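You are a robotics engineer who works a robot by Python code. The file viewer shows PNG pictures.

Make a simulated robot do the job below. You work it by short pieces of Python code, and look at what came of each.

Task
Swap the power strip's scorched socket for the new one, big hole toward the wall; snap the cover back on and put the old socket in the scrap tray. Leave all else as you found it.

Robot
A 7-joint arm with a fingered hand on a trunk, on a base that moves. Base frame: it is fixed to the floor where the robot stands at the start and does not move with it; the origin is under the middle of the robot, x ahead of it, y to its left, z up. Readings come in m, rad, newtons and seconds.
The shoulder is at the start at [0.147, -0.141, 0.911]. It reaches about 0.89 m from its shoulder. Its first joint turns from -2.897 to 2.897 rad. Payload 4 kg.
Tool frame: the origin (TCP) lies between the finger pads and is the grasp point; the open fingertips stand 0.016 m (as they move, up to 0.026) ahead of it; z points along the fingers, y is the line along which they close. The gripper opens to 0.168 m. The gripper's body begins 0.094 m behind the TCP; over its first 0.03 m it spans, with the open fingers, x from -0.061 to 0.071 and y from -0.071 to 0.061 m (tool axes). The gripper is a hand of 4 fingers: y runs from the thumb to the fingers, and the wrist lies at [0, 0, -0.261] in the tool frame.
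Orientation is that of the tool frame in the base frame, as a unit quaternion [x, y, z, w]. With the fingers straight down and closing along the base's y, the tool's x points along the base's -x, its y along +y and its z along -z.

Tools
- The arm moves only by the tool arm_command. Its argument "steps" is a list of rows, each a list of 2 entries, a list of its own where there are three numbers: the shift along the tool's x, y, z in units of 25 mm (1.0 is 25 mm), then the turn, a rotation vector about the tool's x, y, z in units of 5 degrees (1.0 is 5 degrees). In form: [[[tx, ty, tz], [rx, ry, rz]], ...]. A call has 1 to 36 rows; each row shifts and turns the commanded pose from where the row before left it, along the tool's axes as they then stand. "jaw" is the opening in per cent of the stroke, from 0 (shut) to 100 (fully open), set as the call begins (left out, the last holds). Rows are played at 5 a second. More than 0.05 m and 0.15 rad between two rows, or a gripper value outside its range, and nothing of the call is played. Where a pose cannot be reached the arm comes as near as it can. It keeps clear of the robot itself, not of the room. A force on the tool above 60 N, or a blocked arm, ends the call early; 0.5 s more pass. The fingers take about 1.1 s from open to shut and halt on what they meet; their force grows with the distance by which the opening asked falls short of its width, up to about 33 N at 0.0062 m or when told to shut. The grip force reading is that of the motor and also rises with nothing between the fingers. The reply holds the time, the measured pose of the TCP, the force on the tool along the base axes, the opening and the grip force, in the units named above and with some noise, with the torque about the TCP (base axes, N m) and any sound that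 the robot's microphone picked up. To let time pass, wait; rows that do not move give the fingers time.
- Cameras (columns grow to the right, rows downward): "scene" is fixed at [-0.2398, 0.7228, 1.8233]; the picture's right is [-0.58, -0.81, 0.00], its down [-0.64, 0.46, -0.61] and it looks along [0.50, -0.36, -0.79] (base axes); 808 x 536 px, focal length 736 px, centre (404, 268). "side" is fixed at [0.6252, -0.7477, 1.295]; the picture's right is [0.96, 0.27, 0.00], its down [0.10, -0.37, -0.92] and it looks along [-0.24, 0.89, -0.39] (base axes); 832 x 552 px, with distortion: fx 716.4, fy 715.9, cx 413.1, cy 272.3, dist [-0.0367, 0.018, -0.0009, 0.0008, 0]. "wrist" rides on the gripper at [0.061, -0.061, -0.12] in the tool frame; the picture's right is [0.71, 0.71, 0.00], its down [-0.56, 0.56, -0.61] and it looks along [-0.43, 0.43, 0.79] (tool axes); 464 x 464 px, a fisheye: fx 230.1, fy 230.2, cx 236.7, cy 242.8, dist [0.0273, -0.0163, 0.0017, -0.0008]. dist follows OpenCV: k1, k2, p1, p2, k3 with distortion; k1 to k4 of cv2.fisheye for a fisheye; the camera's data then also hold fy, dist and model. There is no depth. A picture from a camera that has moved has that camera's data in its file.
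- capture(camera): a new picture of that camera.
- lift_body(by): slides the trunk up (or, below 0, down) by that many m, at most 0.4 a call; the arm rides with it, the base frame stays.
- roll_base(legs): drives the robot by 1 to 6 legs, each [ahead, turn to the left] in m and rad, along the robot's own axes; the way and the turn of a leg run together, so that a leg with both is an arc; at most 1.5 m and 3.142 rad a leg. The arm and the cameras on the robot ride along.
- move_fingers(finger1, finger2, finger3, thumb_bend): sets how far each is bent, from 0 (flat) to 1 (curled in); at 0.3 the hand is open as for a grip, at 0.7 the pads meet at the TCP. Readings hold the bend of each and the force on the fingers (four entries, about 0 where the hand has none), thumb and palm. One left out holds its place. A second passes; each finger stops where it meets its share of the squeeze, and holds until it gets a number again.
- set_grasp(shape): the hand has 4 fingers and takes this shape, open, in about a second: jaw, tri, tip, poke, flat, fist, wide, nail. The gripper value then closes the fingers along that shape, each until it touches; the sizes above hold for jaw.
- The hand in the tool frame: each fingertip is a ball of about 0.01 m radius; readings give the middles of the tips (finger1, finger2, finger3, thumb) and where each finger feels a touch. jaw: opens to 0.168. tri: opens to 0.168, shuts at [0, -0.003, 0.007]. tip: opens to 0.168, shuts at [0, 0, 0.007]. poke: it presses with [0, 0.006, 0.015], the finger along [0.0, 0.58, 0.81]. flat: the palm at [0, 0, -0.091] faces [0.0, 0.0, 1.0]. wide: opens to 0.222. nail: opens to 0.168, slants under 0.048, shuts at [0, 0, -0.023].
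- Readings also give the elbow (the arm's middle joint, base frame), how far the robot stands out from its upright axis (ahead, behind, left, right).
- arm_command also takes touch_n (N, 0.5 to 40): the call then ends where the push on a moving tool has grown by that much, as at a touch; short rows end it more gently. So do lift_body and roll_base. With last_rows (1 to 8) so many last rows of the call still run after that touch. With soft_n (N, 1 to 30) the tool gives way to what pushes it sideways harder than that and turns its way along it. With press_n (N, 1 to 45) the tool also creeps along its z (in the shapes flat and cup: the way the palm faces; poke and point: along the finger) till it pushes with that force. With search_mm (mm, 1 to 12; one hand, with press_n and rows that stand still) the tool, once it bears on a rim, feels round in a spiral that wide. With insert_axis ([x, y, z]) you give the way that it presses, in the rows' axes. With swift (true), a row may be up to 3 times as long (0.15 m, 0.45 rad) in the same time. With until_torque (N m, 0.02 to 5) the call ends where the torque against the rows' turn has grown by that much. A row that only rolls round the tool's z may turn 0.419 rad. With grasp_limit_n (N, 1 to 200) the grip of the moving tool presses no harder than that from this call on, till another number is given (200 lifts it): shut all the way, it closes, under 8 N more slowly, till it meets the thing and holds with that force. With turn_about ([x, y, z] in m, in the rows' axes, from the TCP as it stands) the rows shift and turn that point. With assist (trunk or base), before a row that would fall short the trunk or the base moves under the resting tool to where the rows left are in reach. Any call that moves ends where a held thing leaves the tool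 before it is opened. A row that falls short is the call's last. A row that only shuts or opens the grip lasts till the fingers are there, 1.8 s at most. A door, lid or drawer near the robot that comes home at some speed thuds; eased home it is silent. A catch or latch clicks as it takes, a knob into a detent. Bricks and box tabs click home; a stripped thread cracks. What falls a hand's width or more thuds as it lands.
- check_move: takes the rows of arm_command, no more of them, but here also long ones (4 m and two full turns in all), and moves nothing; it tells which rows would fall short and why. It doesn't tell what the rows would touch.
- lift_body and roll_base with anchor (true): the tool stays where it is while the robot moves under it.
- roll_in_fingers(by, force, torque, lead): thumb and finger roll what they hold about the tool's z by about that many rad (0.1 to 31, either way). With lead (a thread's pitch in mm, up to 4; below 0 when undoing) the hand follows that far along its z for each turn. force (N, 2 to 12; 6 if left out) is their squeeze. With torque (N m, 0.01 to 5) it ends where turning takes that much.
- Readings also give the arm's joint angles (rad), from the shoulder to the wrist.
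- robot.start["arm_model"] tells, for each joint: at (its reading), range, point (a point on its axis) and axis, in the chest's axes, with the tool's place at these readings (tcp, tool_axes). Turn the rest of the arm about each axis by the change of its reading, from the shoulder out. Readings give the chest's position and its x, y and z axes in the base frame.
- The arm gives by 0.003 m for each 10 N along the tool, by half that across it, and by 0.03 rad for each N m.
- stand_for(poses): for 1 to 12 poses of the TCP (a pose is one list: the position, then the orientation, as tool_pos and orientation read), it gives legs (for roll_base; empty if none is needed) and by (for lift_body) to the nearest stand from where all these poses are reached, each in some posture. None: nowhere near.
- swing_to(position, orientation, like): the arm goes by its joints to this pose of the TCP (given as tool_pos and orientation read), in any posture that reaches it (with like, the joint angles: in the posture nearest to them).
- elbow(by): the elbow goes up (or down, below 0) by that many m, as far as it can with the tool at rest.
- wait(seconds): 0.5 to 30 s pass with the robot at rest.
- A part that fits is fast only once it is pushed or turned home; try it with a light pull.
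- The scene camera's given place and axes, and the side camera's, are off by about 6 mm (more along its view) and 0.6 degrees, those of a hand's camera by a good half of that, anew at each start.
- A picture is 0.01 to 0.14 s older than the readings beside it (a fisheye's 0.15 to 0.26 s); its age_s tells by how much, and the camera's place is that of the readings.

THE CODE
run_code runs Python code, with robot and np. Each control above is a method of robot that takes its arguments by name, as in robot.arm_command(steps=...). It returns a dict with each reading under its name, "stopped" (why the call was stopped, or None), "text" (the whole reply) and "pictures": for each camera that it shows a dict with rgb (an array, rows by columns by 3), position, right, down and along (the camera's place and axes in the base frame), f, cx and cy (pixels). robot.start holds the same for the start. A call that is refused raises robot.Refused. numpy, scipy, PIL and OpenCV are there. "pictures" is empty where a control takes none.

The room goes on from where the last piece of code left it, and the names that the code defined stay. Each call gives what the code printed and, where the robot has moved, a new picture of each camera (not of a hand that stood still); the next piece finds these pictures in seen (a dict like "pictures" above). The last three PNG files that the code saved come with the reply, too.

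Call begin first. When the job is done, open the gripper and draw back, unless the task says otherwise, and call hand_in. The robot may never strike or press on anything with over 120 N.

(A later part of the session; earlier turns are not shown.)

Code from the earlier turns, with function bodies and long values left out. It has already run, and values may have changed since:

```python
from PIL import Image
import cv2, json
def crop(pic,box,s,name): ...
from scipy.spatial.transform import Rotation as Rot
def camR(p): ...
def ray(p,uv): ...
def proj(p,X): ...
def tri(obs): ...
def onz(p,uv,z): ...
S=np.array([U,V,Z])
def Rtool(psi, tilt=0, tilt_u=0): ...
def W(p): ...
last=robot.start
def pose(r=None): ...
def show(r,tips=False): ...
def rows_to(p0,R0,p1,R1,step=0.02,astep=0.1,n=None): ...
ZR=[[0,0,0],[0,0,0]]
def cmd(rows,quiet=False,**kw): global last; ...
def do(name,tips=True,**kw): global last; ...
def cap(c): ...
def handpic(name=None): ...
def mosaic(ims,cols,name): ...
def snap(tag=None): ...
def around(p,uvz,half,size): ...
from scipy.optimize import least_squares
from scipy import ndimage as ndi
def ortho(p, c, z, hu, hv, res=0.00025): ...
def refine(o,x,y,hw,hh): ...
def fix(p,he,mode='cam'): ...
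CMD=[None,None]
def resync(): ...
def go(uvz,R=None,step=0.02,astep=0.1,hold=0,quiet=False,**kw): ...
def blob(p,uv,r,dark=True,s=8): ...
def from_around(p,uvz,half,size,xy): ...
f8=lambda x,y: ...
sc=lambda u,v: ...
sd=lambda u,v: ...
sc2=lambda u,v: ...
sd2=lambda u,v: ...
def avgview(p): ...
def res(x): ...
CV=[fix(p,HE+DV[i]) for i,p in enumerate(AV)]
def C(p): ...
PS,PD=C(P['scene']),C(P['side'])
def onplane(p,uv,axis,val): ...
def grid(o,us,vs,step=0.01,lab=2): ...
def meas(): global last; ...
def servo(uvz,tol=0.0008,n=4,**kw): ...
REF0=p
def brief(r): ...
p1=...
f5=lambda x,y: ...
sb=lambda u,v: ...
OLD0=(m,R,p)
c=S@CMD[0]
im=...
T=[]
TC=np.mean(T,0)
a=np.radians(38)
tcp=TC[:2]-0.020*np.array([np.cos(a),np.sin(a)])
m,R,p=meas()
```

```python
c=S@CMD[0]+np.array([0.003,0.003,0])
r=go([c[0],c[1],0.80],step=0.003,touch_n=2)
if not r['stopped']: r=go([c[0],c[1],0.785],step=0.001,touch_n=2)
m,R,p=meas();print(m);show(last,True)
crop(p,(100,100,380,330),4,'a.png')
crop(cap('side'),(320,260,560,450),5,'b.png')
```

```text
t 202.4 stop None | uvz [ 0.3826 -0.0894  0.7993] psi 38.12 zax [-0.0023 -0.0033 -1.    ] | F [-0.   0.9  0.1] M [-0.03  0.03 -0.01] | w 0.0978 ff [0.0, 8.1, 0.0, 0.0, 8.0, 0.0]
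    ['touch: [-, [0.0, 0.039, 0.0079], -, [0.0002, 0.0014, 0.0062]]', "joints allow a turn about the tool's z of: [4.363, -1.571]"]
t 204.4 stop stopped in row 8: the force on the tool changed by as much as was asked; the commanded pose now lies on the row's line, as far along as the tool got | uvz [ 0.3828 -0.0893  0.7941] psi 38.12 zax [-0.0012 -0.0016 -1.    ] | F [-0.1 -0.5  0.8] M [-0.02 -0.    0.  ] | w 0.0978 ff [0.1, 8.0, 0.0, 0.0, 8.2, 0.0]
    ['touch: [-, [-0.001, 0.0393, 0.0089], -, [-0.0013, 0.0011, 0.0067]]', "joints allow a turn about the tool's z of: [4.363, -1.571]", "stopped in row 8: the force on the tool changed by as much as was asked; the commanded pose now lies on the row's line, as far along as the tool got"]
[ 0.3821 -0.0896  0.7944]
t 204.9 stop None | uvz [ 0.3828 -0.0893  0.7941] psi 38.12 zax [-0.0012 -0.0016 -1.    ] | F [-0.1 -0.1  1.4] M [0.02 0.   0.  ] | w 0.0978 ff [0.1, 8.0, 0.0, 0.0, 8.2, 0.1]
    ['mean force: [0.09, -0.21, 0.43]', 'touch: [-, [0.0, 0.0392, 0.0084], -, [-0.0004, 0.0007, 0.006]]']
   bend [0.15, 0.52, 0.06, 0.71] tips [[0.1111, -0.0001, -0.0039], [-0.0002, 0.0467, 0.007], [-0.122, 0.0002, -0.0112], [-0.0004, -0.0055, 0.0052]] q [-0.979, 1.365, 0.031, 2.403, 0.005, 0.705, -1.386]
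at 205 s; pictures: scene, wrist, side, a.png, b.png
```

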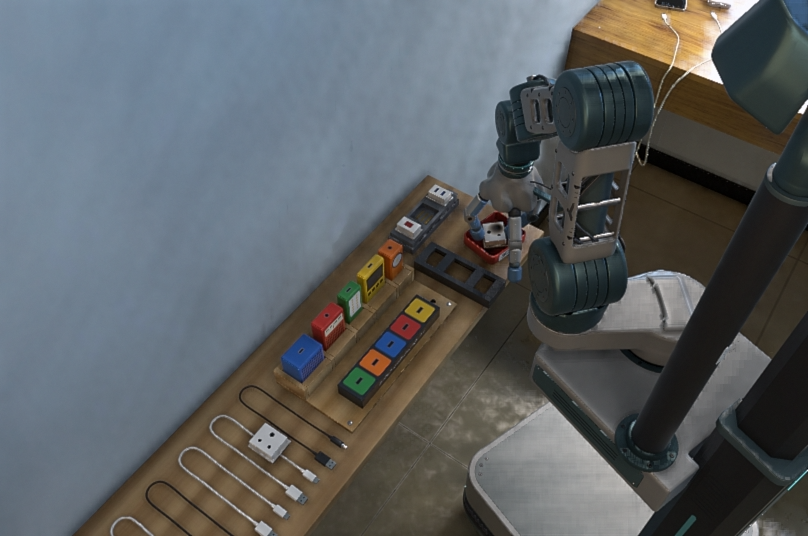

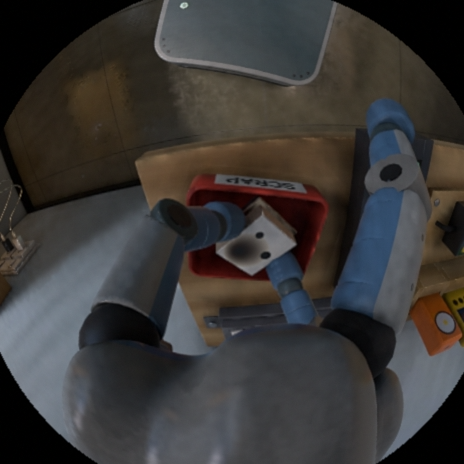

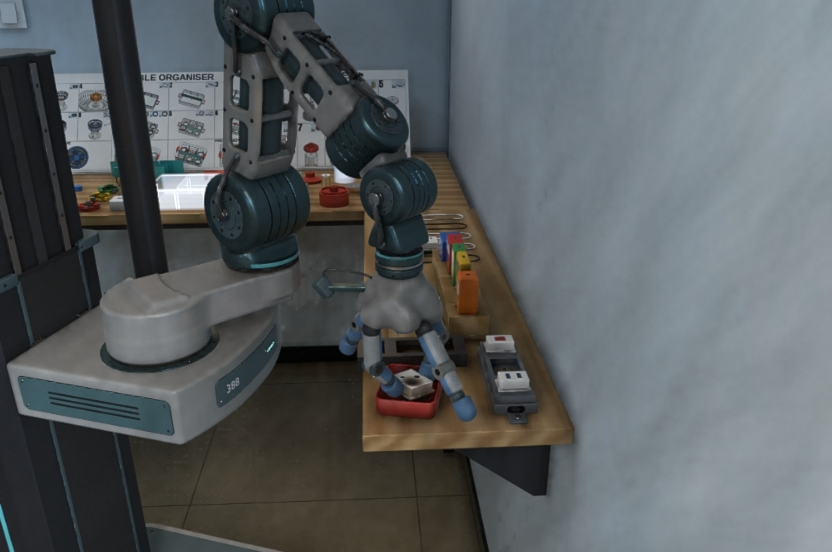

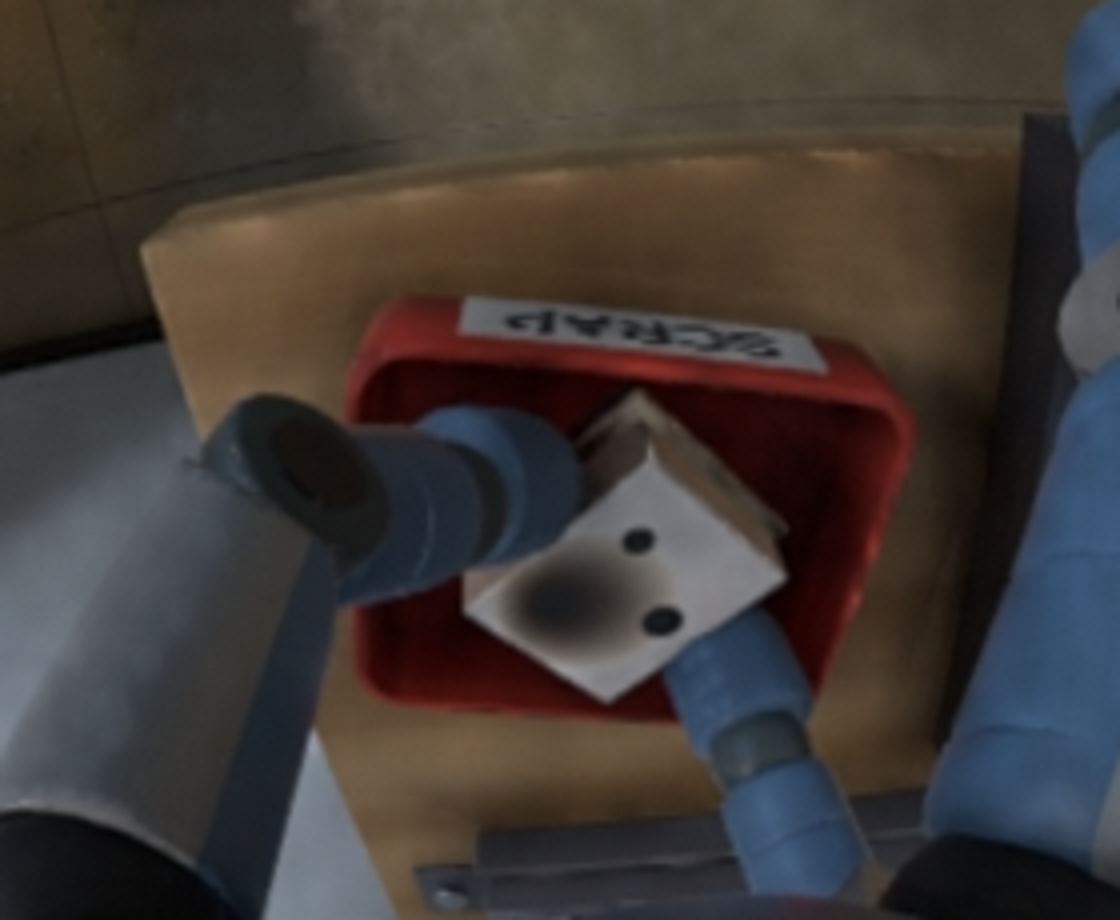

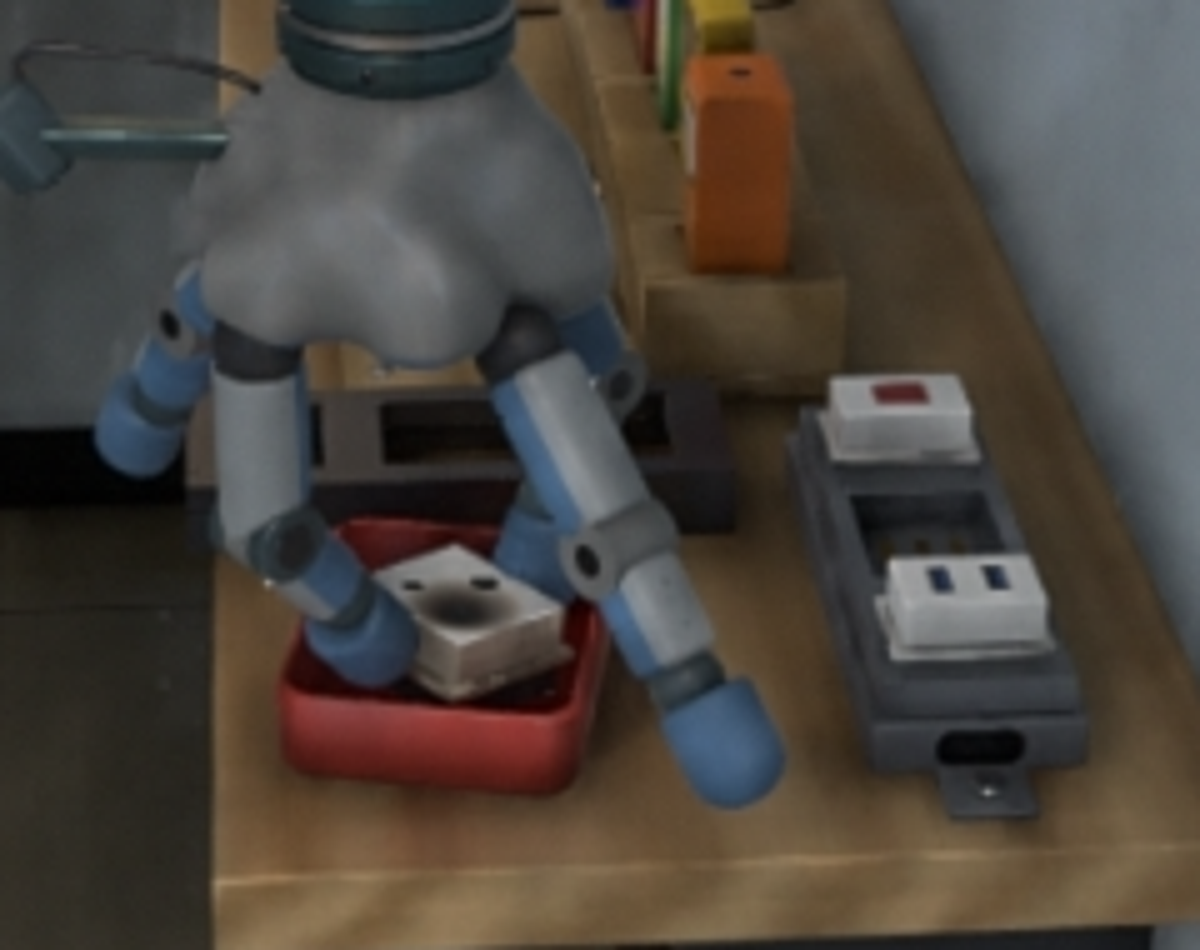

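```python
r=do('move_fingers',finger2=0.505,thumb_bend=0.68)
m,R,p=meas();crop(p,(100,100,380,330),4,'c.png')
c=S@CMD[0]
r=go([c[0],c[1],0.815],step=0.003,touch_n=2.5)
if not r['stopped']:
    r=go([c[0],c[1],0.87],step=0.01)
    r=go([0.47,-0.045,0.88],Rtool(45))
    do('set_grasp',shape='jaw',tips=False)
    r=go([0.50,-0.045,0.85],Rtool(45));pk1=snap('pocket')
    crop(pk1,(130,130,350,290),6,'a.png')
    crop(cap('side'),(360,310,580,460),5,'b.png')
```

```text
t 205.9 stop None | uvz [ 0.3828 -0.0892  0.794 ] psi 38.12 zax [-0.0023 -0.0033 -1.    ] | F [ 0.1 -0.6  0.3] M [-0.01  0.    0.  ] | w 0.0985 ff [0.1, 0.0, 0.0, 0.0, 0.1, 0.0]
    ['mean force: [0.19, -0.07, -0.09]']
   bend [0.15, 0.5, 0.06, 0.68] tips [[0.1111, -0.0001, -0.0039], [0.0006, 0.0514, 0.0067], [-0.122, 0.0002, -0.0112], [-0.0001, -0.0137, 0.0062]] q [-0.979, 1.365, 0.033, 2.403, 0.007, 0.705, -1.386]
t 208.2 stop None | uvz [ 0.3818 -0.089   0.8153] psi 38.12 zax [-0.0023 -0.0033 -1.    ] | F [-0.8  0.4 -0.1] M [-0.01  0.03  0.02] | w 0.0985 ff [0.0, 0.1, 0.1, 0.0, 0.0, 0.0]
    ["joints allow a turn about the tool's z of: [4.363, -1.571]"]
t 209.8 stop None | uvz [ 0.3819 -0.0904  0.8708] psi 38.12 zax [-0.0023 -0.0033 -1.    ] | F [0.6 0.5 0.6] M [0. 0. 0.] | w 0.0985 ff [0.0, 0.0, 0.0, 0.0, 0.1, 0.0]
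    ["joints allow a turn about the tool's z of: [4.363, -1.571]"]
t 211.4 stop None | uvz [ 0.4707 -0.0456  0.8799] psi 44.87 zax [-0.0017  0.0011 -1.    ] | F [ 0.2  0.3 -0.2] M [ 0.   -0.02 -0.04] | w 0.0985 ff [0.0, 0.0, 0.0, 0.0, 0.0, 0.1]
    ["joints allow a turn about the tool's z of: [4.189, -1.745]"]
t 212.3 stop None | uvz [ 0.4705 -0.046   0.8798] psi 44.87 zax [-0.0017  0.0011 -1.    ] | F [-0.  -0.1 -0.1] M [-0.01 -0.02  0.  ] | w 0.1675 ff [0.0, 0.0, 0.1, 0.1, 0.0, 0.1]
t 213.3 stop None | uvz [ 0.5006 -0.0446  0.8508] psi 44.87 zax [-0.0034  0.0021 -1.    ] | F [-0.1 -0.6  0. ] M [-0.02  0.04 -0.04] | w 0.1678 ff [0.0, 0.1, 0.1, 0.0, 0.0, 0.0]
    ["joints allow a turn about the tool's z of: [4.189, -1.92]"]
at 214 s; pictures: scene, wrist, side, c.png, a.png, b.png
```

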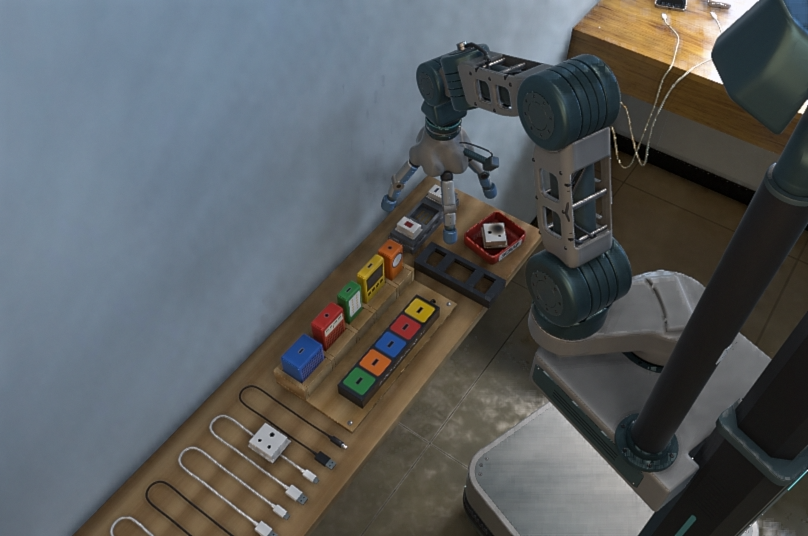

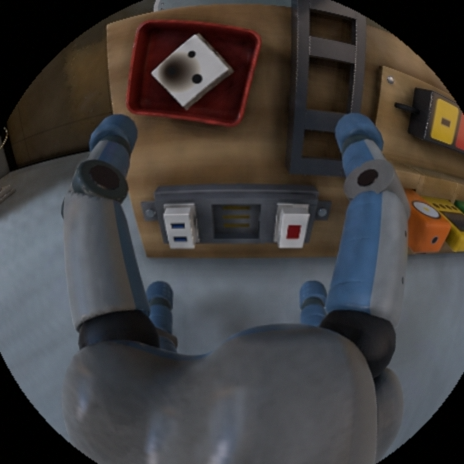

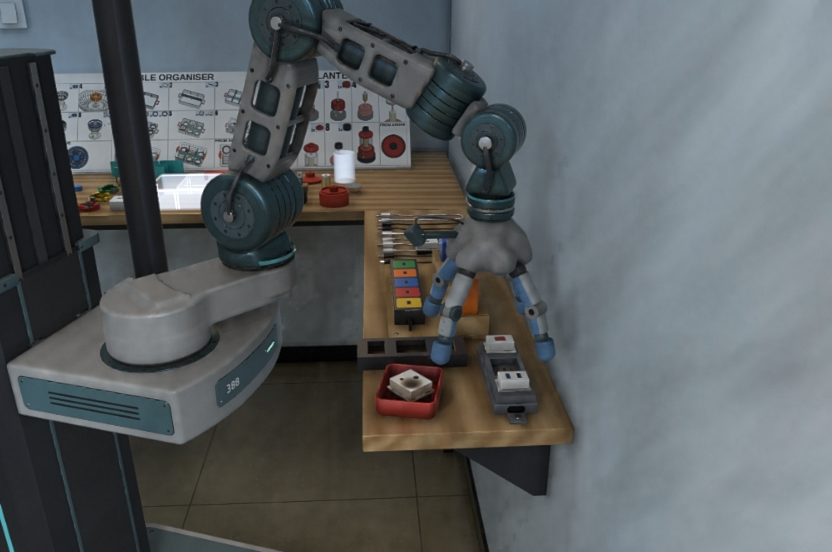

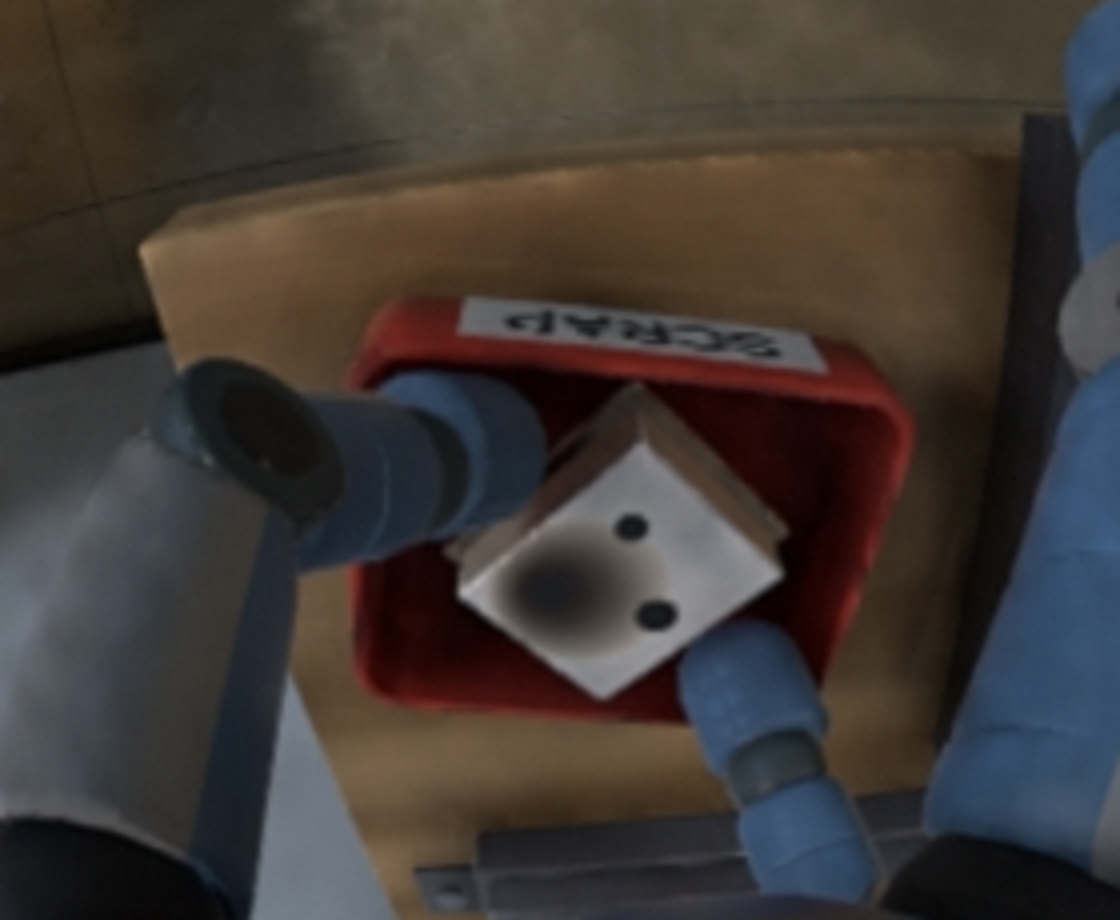

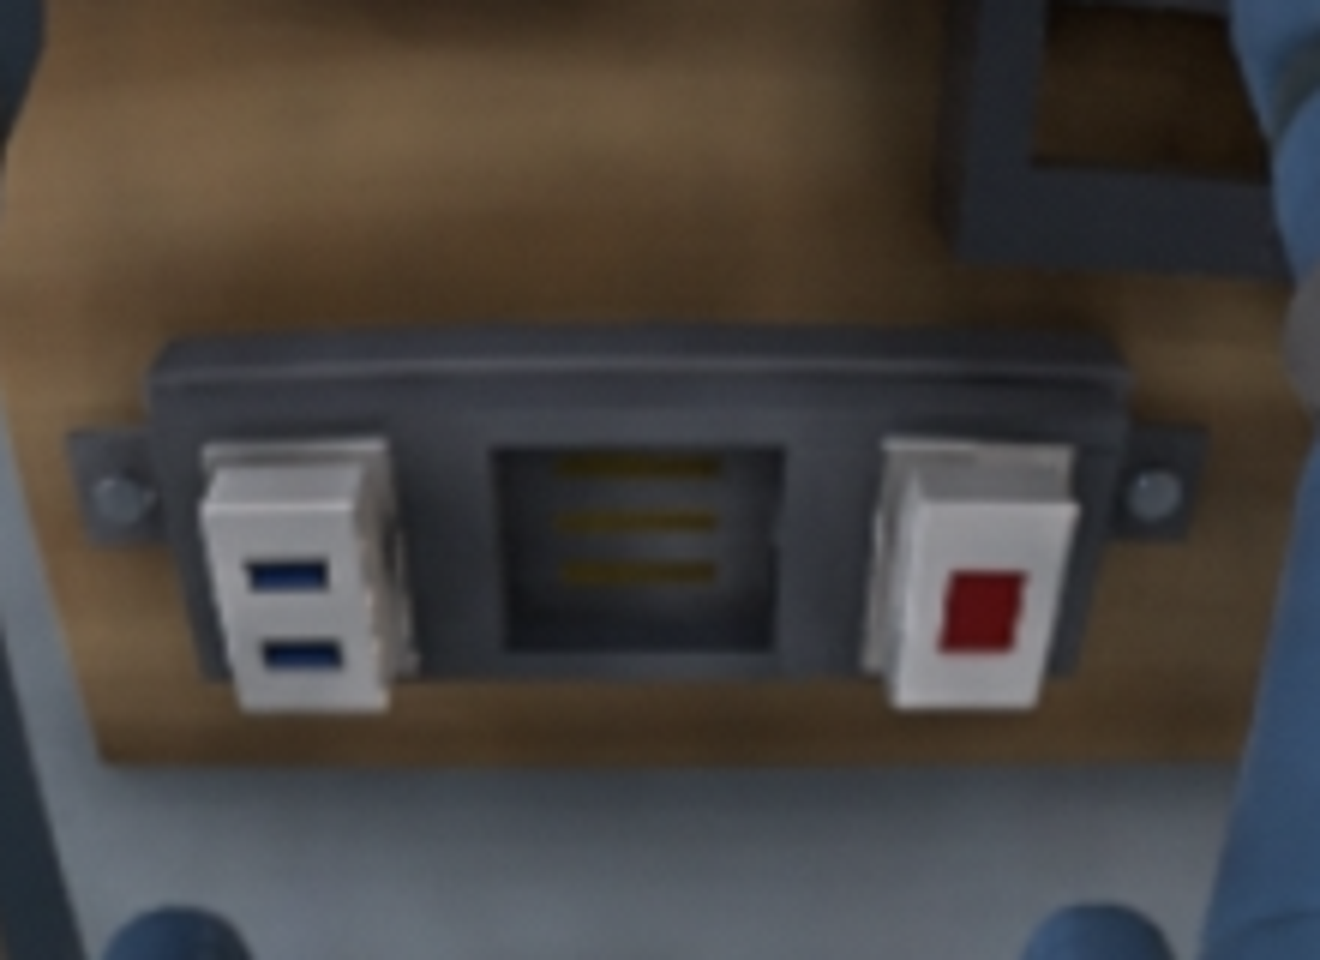

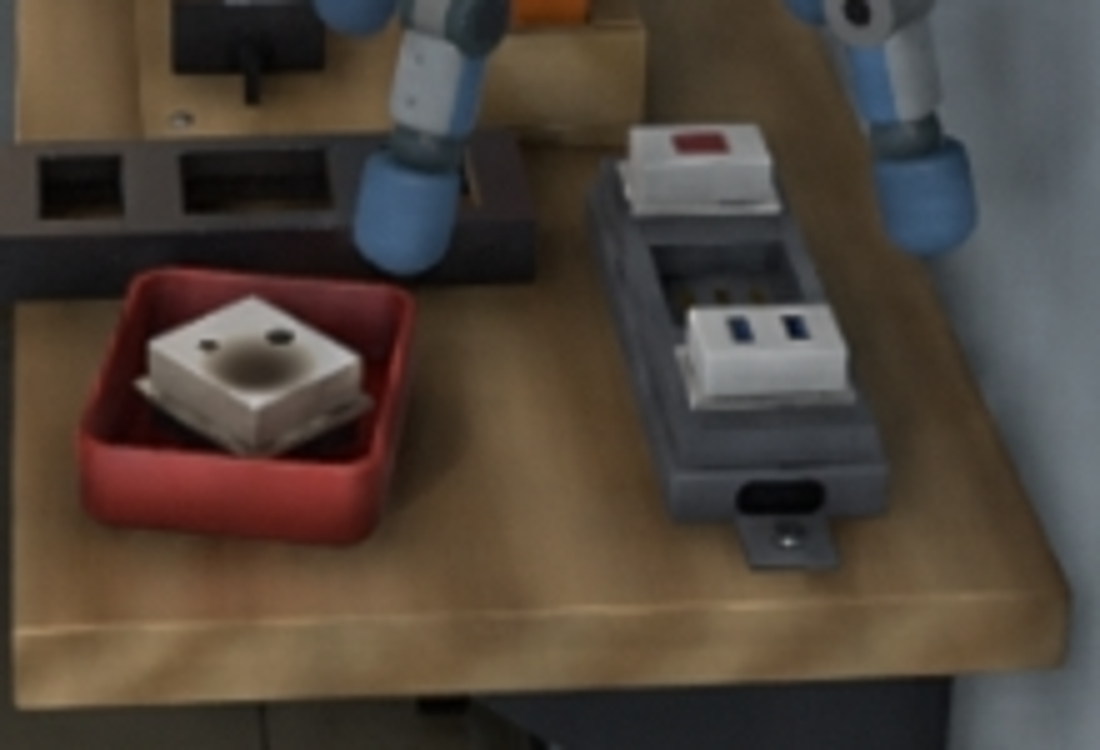

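```python
q=C(pk1);f6=lambda x,y:np.array([130+(x+.5)/6-.5,130+(y+.5)/6-.5])
for xy in [(492,446),(786,446),(777,652),(505,652)]:print('pocket',onplane(q,f6(*xy),2,0.787))
for xy in [(288,576),(303,655),(981,612)]:print('ref',onplane(q,f6(*xy),2,0.802))
# socket model: x toward big hole, z up, origin centre of top face
HX,HY=0.0192,0.0222
HOLES=np.array([[0.0096,0,0],[-0.0076,0.0095,0],[-0.0076,-0.0095,0]])
def sample(g,P_):return ndi.map_coordinates(g,[P_[...,1],P_[...,0]],order=3,mode='nearest',prefilter=False)
def TR(x):return Rot.from_rotvec(x[3:6]).as_matrix()
def toW(x,M):return (x[:3]+M@TR(x).T)@S
def fit_socket(q,x0,holes=(0,1,2),skip=None,level=False,rng=2.5,draw=None,iters=4,zfix=None):
    "x=[u,v,z,rotvec] in the shelf frame"
    rgb=q['rgb'].astype(float);g=ndi.spline_filter(rgb[...,2]*.5+rgb[...,1]*.5);blue=ndi.maximum_filter((rgb[...,2]-rgb[...,0]>22)&(rgb[...,2]>1.35*rgb[...,0]),5)
    x=np.array(x0,float);t=np.linspace(-.85,.85,18)
    E=[(np.c_[np.full(18,s*HX),t*HY,0*t],np.array([s,0,0.]),np.array([0,1.,0])) for s in(1,-1)]+[(np.c_[t*HX,np.full(18,s*HY),0*t],np.array([0,s,0.]),np.array([1.,0,0])) for s in(1,-1)]
    for it in range(iters):
        Ms=[];Ns=[];Qs=[]
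        for k,(M,n,d) in enumerate(E):
            if skip and k in skip:continue
            a=proj(q,toW(x,M));tg=proj(q,toW(x,M+d*1e-3))-a;tg/=np.linalg.norm(tg,axis=1)[:,None];nn=np.c_[tg[:,1],-tg[:,0]]
            nn*=np.sign(((proj(q,toW(x,M+n*1e-3))-a)*nn).sum(1))[:,None]
            ss=np.arange(-rng,rng+.01,.1) if it<2 else np.arange(-1.5,1.51,.1)
            pr=sum(sample(g,a[:,None]+nn[:,None]*ss[None,:,None]+tg[:,None]*o) for o in(-1,0,1))/3
            gr=-np.gradient(pr,axis=1)*10;j=gr.argmax(1)
            for i in range(len(M)):
                if 0<j[i]<len(ss)-1 and gr[i,j[i]]>4 and not blue[int(round(a[i,1])),int(round(a[i,0]))]:
                    Ms.append(M[i]);Ns.append(nn[i]);Qs.append(a[i]+nn[i]*ss[j[i]])
        Ms,Ns,Qs=map(np.array,(Ms,Ns,Qs));hp=proj(q,toW(x,HOLES[list(holes)]))
        H=np.array([blob(q,blob(q,h,6 if k==0 else 5),6 if k==0 else 5) for k,h in zip(holes,hp)])
        def rs(y):
            r=[((proj(q,toW(y,Ms))-Qs)*Ns).sum(1),2*(proj(q,toW(y,HOLES[list(holes)]))-H).ravel()]
            if level:r.append(TR(y)[:2,2]*1e4)
            if zfix:r.append([(y[2]-zfix)*1e5])
            return np.concatenate(r)
        s=least_squares(rs,x,x_scale=[1e-3]*3+[.02]*3,loss='soft_l1',f_scale=.3);x=s.x
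    if draw:
        c=proj(q,toW(x,np.zeros((1,3))))[0];x0_,y0_=int(c[0]-70),int(c[1]-70);Zm=7
        im=np.array(Image.fromarray(q['rgb']).crop((x0_,y0_,x0_+140,y0_+140)).resize((140*Zm,140*Zm),Image.BICUBIC))
        f=lambda P_:tuple(int(round(v)) for v in (P_-[x0_,y0_]+.5)*Zm-.5)
        for P_ in Qs:cv2.circle(im,f(P_),2,(255,0,0),-1)
        for M,_,_ in E:
            for P_ in proj(q,toW(x,M)):cv2.circle(im,f(P_),1,(0,255,0),-1)
        for P_ in proj(q,toW(x,HOLES)):cv2.circle(im,f(P_),2,(0,255,0),-1)
        Image.fromarray(im).save(draw)
    R=TR(x);print('sock',x[:3],'yaw %.2f'%np.degrees(np.arctan2(R[1,0],R[0,0])),'normal lean (u,v) deg',np.round(np.degrees(R[:2,2]),2),'rms %.2f n %d'%(np.sqrt(np.mean(s.fun**2)),len(Ms)))
    return x
for i in range(12,17):
    xn=fit_socket(CV[i],[0.4642,0.4748,0.7853,0,0,-np.pi/2],draw='a.png' if i==13 else None)
xo=fit_socket(C(OLD0[2]),[0.532,-0.0452,0.802,0,0,0],holes=(0,1),draw='b.png')
xo=fit_socket(C(p1),[0.532,-0.0452,0.802,0,0,0],holes=(0,1))
xo=fit_socket(C(REF0),[0.532,-0.0452,0.802,0,0,0],holes=(0,1))
Image.fromarray(grid(*ortho(CV[12],[0.47,0.45],0.785,0.14,0.14,0.0003))).save('c.png')
```

```text
pocket [ 0.512  -0.0669  0.787 ]
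pocket [ 0.5123 -0.0226  0.787 ]
pocket [ 0.551 -0.022  0.787]
pocket [ 0.5507 -0.0673  0.787 ]
ref [ 0.525  -0.0972  0.802 ]
ref [ 0.5397 -0.0971  0.802 ]
ref [0.5324 0.0071 0.802 ]
sock [0.4635 0.4748 0.7873] yaw -88.97 normal lean (u,v) deg [2.8  1.04] rms 0.35 n 72
sock [0.4632 0.475  0.7869] yaw -89.41 normal lean (u,v) deg [1.9 0.9] rms 0.26 n 60
sock [0.4646 0.4737 0.7833] yaw -88.04 normal lean (u,v) deg [ 0.12 -1.71] rms 0.30 n 71
sock [0.4645 0.4749 0.7837] yaw -88.40 normal lean (u,v) deg [0.02 0.01] rms 0.37 n 69
sock [0.4645 0.4748 0.7844] yaw -88.70 normal lean (u,v) deg [-0.25 -0.41] rms 0.37 n 66
sock [ 0.533  -0.046   0.7998] yaw 0.08 normal lean (u,v) deg [-0.09 -0.53] rms 0.24 n 69
sock [ 0.5322 -0.0451  0.8026] yaw -0.26 normal lean (u,v) deg [-0.54  0.04] rms 0.17 n 72
sock [ 0.5335 -0.0449  0.7999] yaw -0.32 normal lean (u,v) deg [0.3  0.06] rms 0.18 n 72
at 214 s; pictures: a.png, b.png, c.png
```

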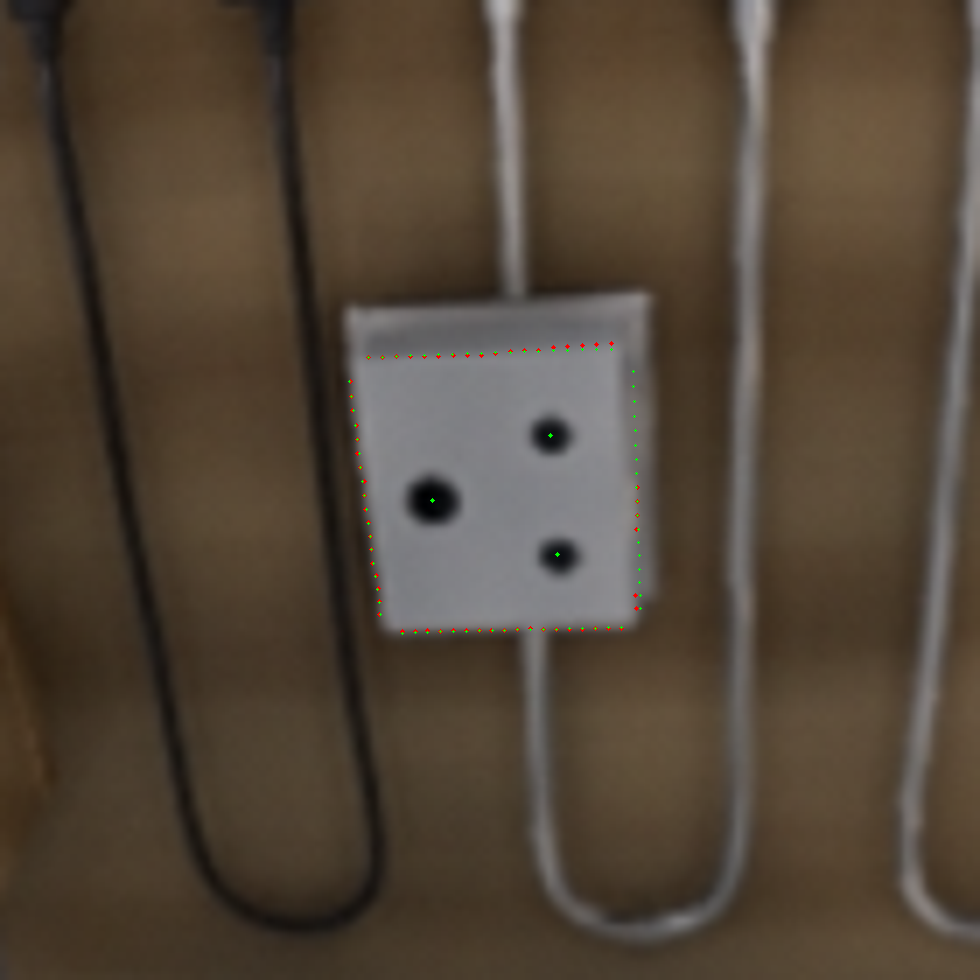

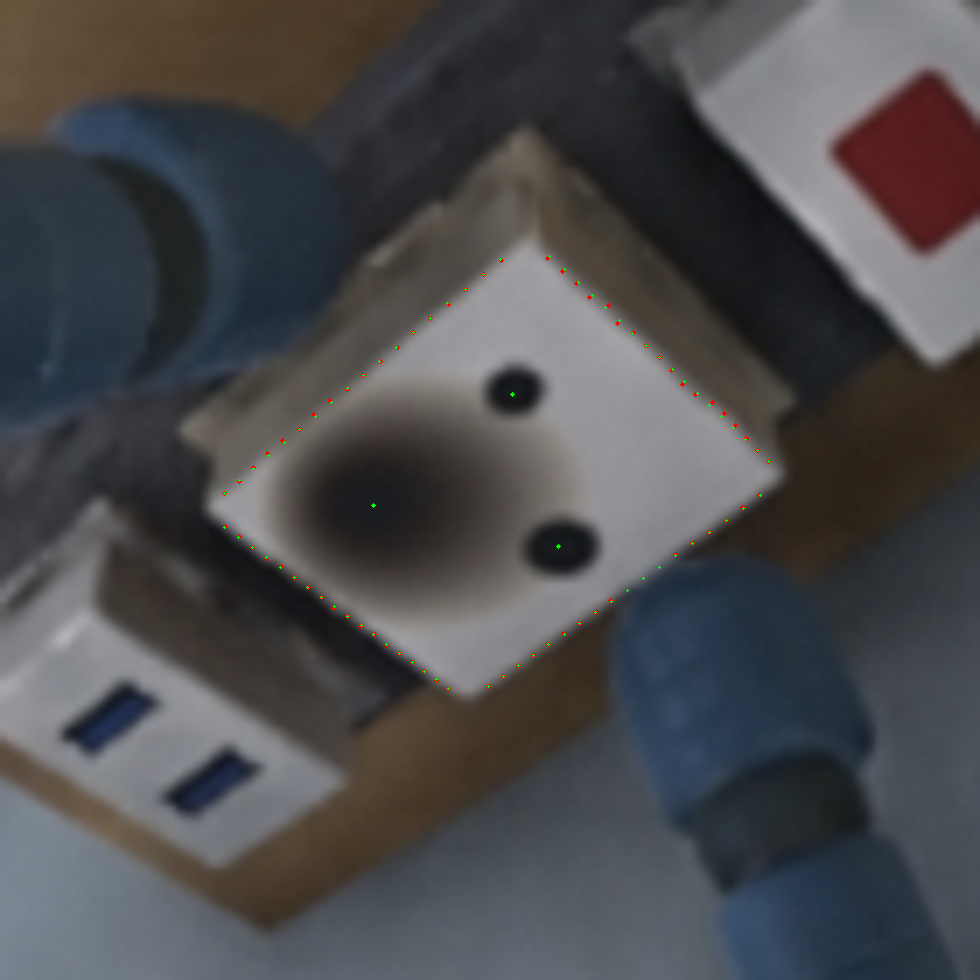

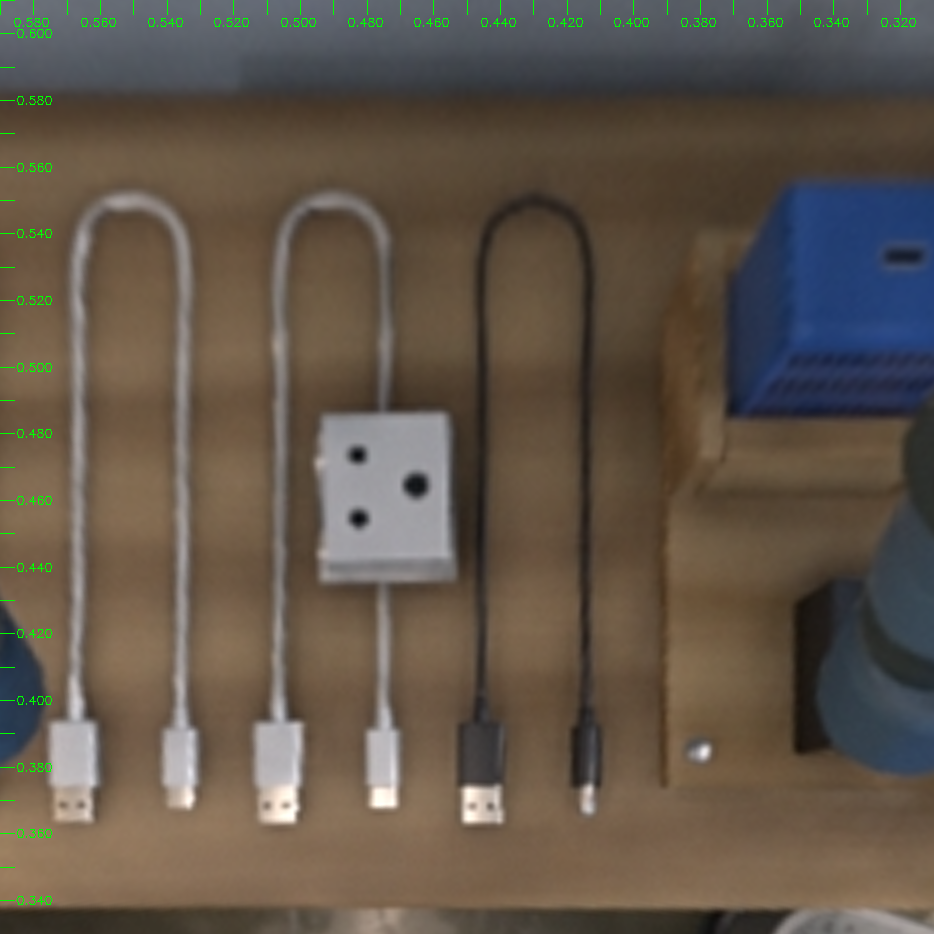

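```python
go([0.44,-0.04,0.93],Rtool(20))
do('set_grasp',shape='tip',tips=False)
cmd([ZR]*3,jaw=36,quiet=True)
r=do('move_fingers',finger1=0.16)
r=do('move_fingers',finger2=0.525,thumb_bend=0.655)
go([0.44,0.25,0.94],Rtool(-30))
go([0.44,0.489,0.93],Rtool(-88.6))
go([0.460,0.489,0.85],step=0.012)
r=go([0.4642,0.4888,0.815],step=0.005,touch_n=3)
m,R,p=servo([0.4642,0.4888,0.815])
show(last,True)
xn=fit_socket(C(p),[0.4642,0.4748,0.7853,0,0,np.radians(-88.6)],draw='a.png')
xn=fit_socket(C(p),xn,level=True,zfix=0.785)
```

```text
t 215.5 stop None | uvz [ 0.4402 -0.0412  0.9311] psi 19.66 zax [-0.0057 -0.     -1.    ] | F [-0.3  0.  -0.5] M [-0.   -0.01  0.01] | w 0.1678 ff [0.0, 0.0, 0.1, 0.0, 0.0, 0.0]
    ["joints allow a turn about the tool's z of: [3.84, -2.269]"]
t 216.4 stop None | uvz [ 0.4403 -0.0409  0.931 ] psi 19.66 zax [-0.0071  0.0014 -1.    ] | F [ 0.4  0.6 -0.2] M [ 0.02 -0.01  0.02] | w 0.1678 ff [0.0, 0.1, 0.0, 0.1, 0.0, 0.0]
t 220.0 stop None | uvz [ 0.4403 -0.0408  0.9309] psi 19.66 zax [-0.0071  0.0014 -1.    ] | F [-0.1  0.   0.4] M [-0.02 -0.02  0.03] | w 0.1041 ff [0.0, 0.0, 0.1, 0.0, 0.0, 0.0]
    ['mean force: [0.17, -0.01, 0.15]']
   bend [0.15, 0.56, 0.05, 0.55] tips [[0.1115, 0.0003, -0.0038], [0.0, 0.0391, 0.0063], [-0.1236, -0.0001, -0.0133], [-0.0006, -0.0394, 0.0078]] q [-1.084, 1.227, -0.08, 1.991, 0.005, 1.237, -0.824]
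t 221.0 stop None | uvz [ 0.4403 -0.0408  0.931 ] psi 19.66 zax [-0.0071  0.0014 -1.    ] | F [ 0.  -0.2 -0.7] M [ 0.05  0.02 -0.01] | w 0.0995 ff [0.0, 0.0, 0.2, 0.1, 0.1, 0.1]
    ['mean force: [-0.01, 0.33, -0.3]']
   bend [0.16, 0.52, 0.05, 0.64] tips [[0.1123, -0.0008, -0.0026], [0.0003, 0.0473, 0.0056], [-0.1236, -0.0001, -0.0133], [0.0005, -0.0221, 0.0066]] q [-1.084, 1.227, -0.08, 1.991, 0.005, 1.237, -0.824]
t 224.4 stop None | uvz [0.4408 0.2493 0.9419] psi -30.28 zax [-0.0019 -0.0007 -1.    ] | F [ 0.1  0.4 -0.4] M [ 0.01 -0.   -0.01] | w 0.0992 ff [0.1, 0.1, 0.1, 0.1, 0.1, 0.0]
    ["joints allow a turn about the tool's z of: [2.094, -4.014]"]
t 227.2 stop None | uvz [0.4432 0.4869 0.9315] psi -88.72 zax [-0.0023 -0.0017 -1.    ] | F [-0.3  0.2  0.3] M [ 0.01 -0.04  0.01] | w 0.0992 ff [0.0, 0.0, 0.0, 0.1, 0.0, 0.0]
    ["joints allow a turn about the tool's z of: [1.222, -6.109]"]
t 229.1 stop None | uvz [0.4607 0.488  0.852 ] psi -88.61 zax [-0.0023 -0.0017 -1.    ] | F [0.2 0.3 0.1] M [0.   0.01 0.  ] | w 0.0992 ff [0.1, 0.1, 0.0, 0.0, 0.0, 0.0]
    ["joints allow a turn about the tool's z of: [0.698, -5.585]"]
t 231.1 stop None | uvz [0.4655 0.4882 0.8141] psi -88.61 zax [-0.0023 -0.0017 -1.    ] | F [ 1.1  0.1 -0.9] M [-0.01 -0.02  0.01] | w 0.0992 ff [0.0, 0.0, 0.1, 0.0, 0.0, 0.1]
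    ["joints allow a turn about the tool's z of: [0.698, -5.585]"]
servo [0.4651 0.4902 0.8142] cmd [0.4635 0.4904 0.813 ] z [-0.0019 -0.0014 -1.    ] psi -88.62
t 235.5 stop None | uvz [0.4645 0.4901 0.8138] psi -88.61 zax [-0.0023 -0.0017 -1.    ] | F [-0.5 -0.   1.3] M [-0.02  0.02  0.  ] | w 0.0992 ff [0.0, 0.0, 0.0, 0.1, 0.0, 0.0]
    ['mean force: [0.35, 0.06, 0.03]']
   bend [0.16, 0.52, 0.05, 0.64] tips [[0.1123, -0.0008, -0.0026], [0.0003, 0.0473, 0.0056], [-0.1236, -0.0001, -0.0133], [0.0007, -0.0207, 0.0062]] q [-1.63, 0.532, 0.859, 1.035, -0.002, 1.25, 2.313]
sock [0.4618 0.4728 0.7815] yaw -88.64 normal lean (u,v) deg [ 0.   -0.13] rms 0.42 n 64
sock [0.4632 0.475  0.785 ] yaw -88.98 normal lean (u,v) deg [-0. -0.] rms 0.62 n 62
at 236 s; pictures: scene, wrist, side, a.png
```

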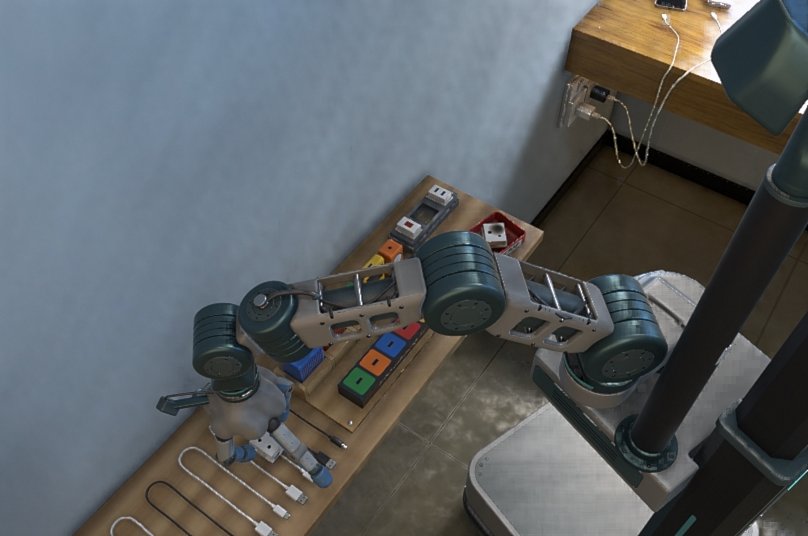

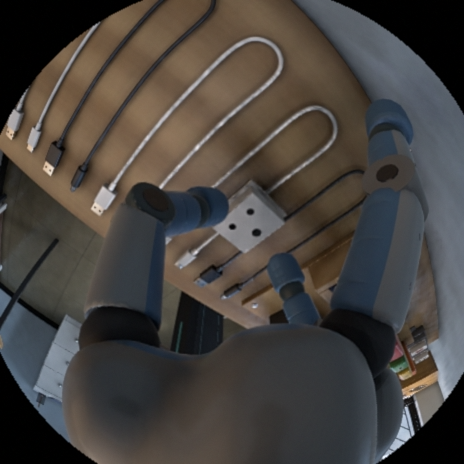

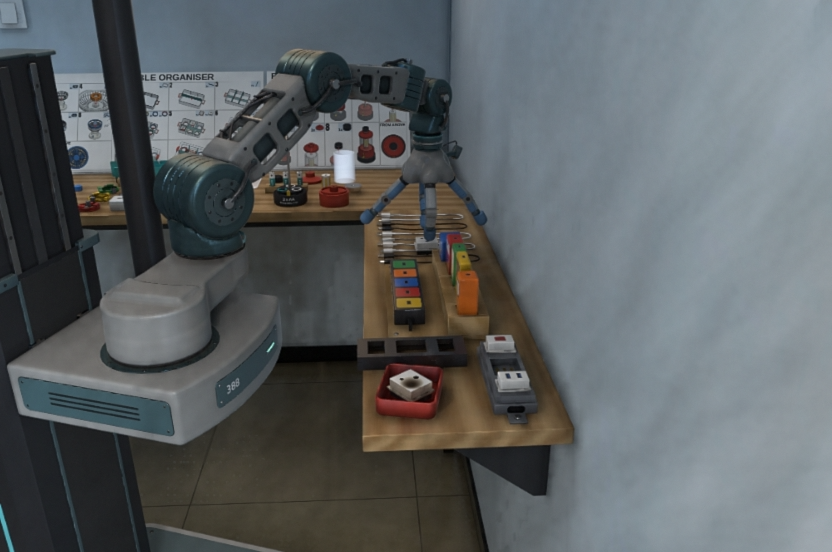

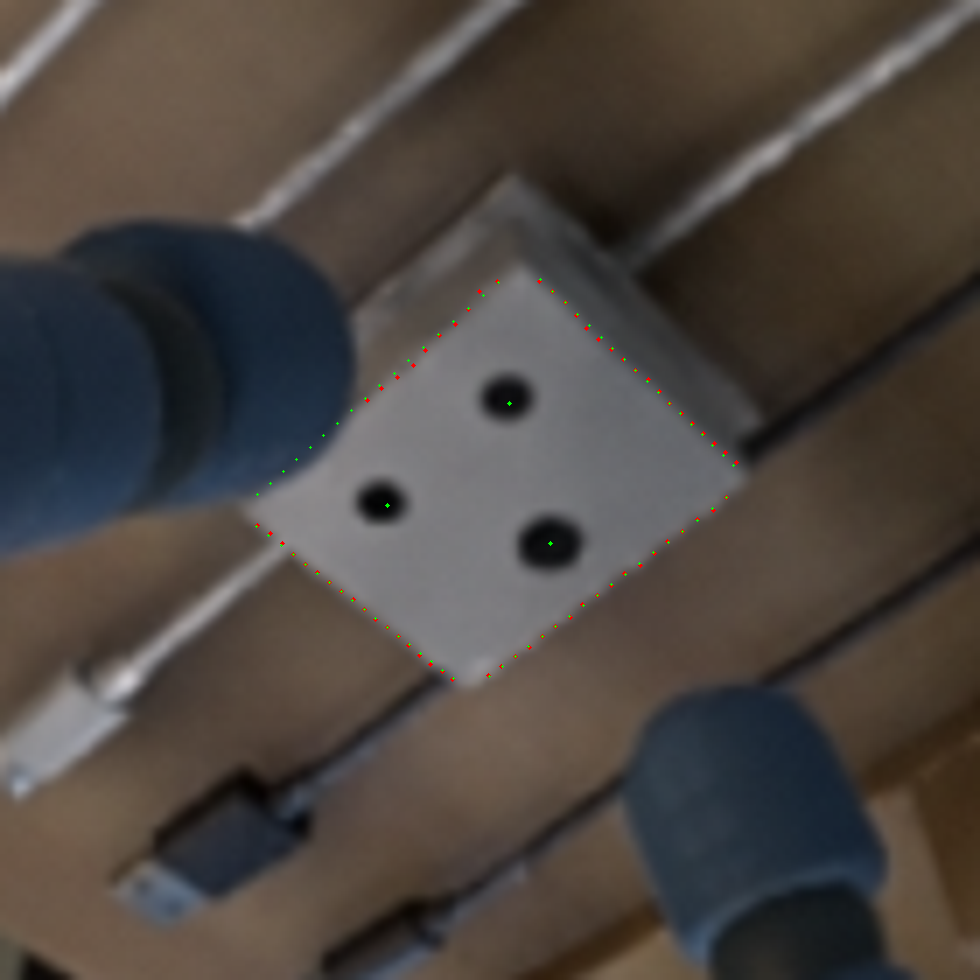

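```python
c=S@CMD[0]
r=go([c[0]-0.001,c[1]-0.001,c[2]-0.026],step=0.002,touch_n=2.5)
m,R,p=meas();print(m);show(last,True)
xn=fit_socket(C(p),[0.4642,0.4748,0.7853,0,0,np.radians(-88.6)],draw='a.png')
xn=fit_socket(C(p),xn,level=True,zfix=0.785)
def inhand(x,m,R):
    Rs=S@R;t=Rs.T@(x[:3]-m);Rr=Rs.T@TR(x)
    print('in tool: centre',t,'x axis',Rr[:,0],'normal',Rr[:,2]);return t,Rr
inhand(xn,m,R)
xo=fit_socket(C(OLD0[2]),[0.532,-0.0452,0.802,0,0,0],holes=(0,1),level=True,zfix=0.802);inhand(xo,OLD0[0],OLD0[1])
```

```text
t 238.7 stop None | uvz [0.4646 0.489  0.7864] psi -88.61 zax [-0.0023 -0.0017 -1.    ] | F [-0.3 -0.3  0.2] M [ 0.04 -0.04  0.  ] | w 0.0992 ff [0.0, 0.0, 0.0, 0.0, 0.0, 0.0]
    ["joints allow a turn about the tool's z of: [0.698, -5.411]"]
[0.4648 0.4892 0.7878]
t 239.2 stop None | uvz [0.4645 0.4891 0.7868] psi -88.61 zax [-0.0023 -0.0017 -1.    ] | F [-0.3 -0.3 -0.4] M [0.   0.03 0.02] | w 0.0992 ff [0.0, 0.0, 0.1, 0.0, 0.1, 0.1]
    ['mean force: [-0.24, 0.33, -0.18]']
   bend [0.16, 0.52, 0.05, 0.64] tips [[0.1123, -0.0008, -0.0026], [0.0003, 0.0473, 0.0056], [-0.1236, -0.0001, -0.0133], [0.0007, -0.0207, 0.0062]] q [-1.669, 0.585, 0.901, 1.056, -0.002, 1.189, 2.3]
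sock [0.4621 0.4729 0.782 ] yaw -88.42 normal lean (u,v) deg [0.28 0.37] rms 0.41 n 70
sock [0.4634 0.4747 0.785 ] yaw -88.28 normal lean (u,v) deg [-0. -0.] rms 0.64 n 69
in tool: centre [-0.0017  0.0145  0.0029] x axis [0.0054 1.     0.0021] normal [-0.0018  0.0021 -1.    ]
sock [ 0.5318 -0.0449  0.802 ] yaw -0.22 normal lean (u,v) deg [ 0. -0.] rms 0.56 n 68
in tool: centre [-0.0006  0.0144  0.0041] x axis [-0.0003  1.     -0.001 ] normal [ 0.0006 -0.001  -1.    ]
at 239 s; pictures: scene, wrist, side, a.png
```

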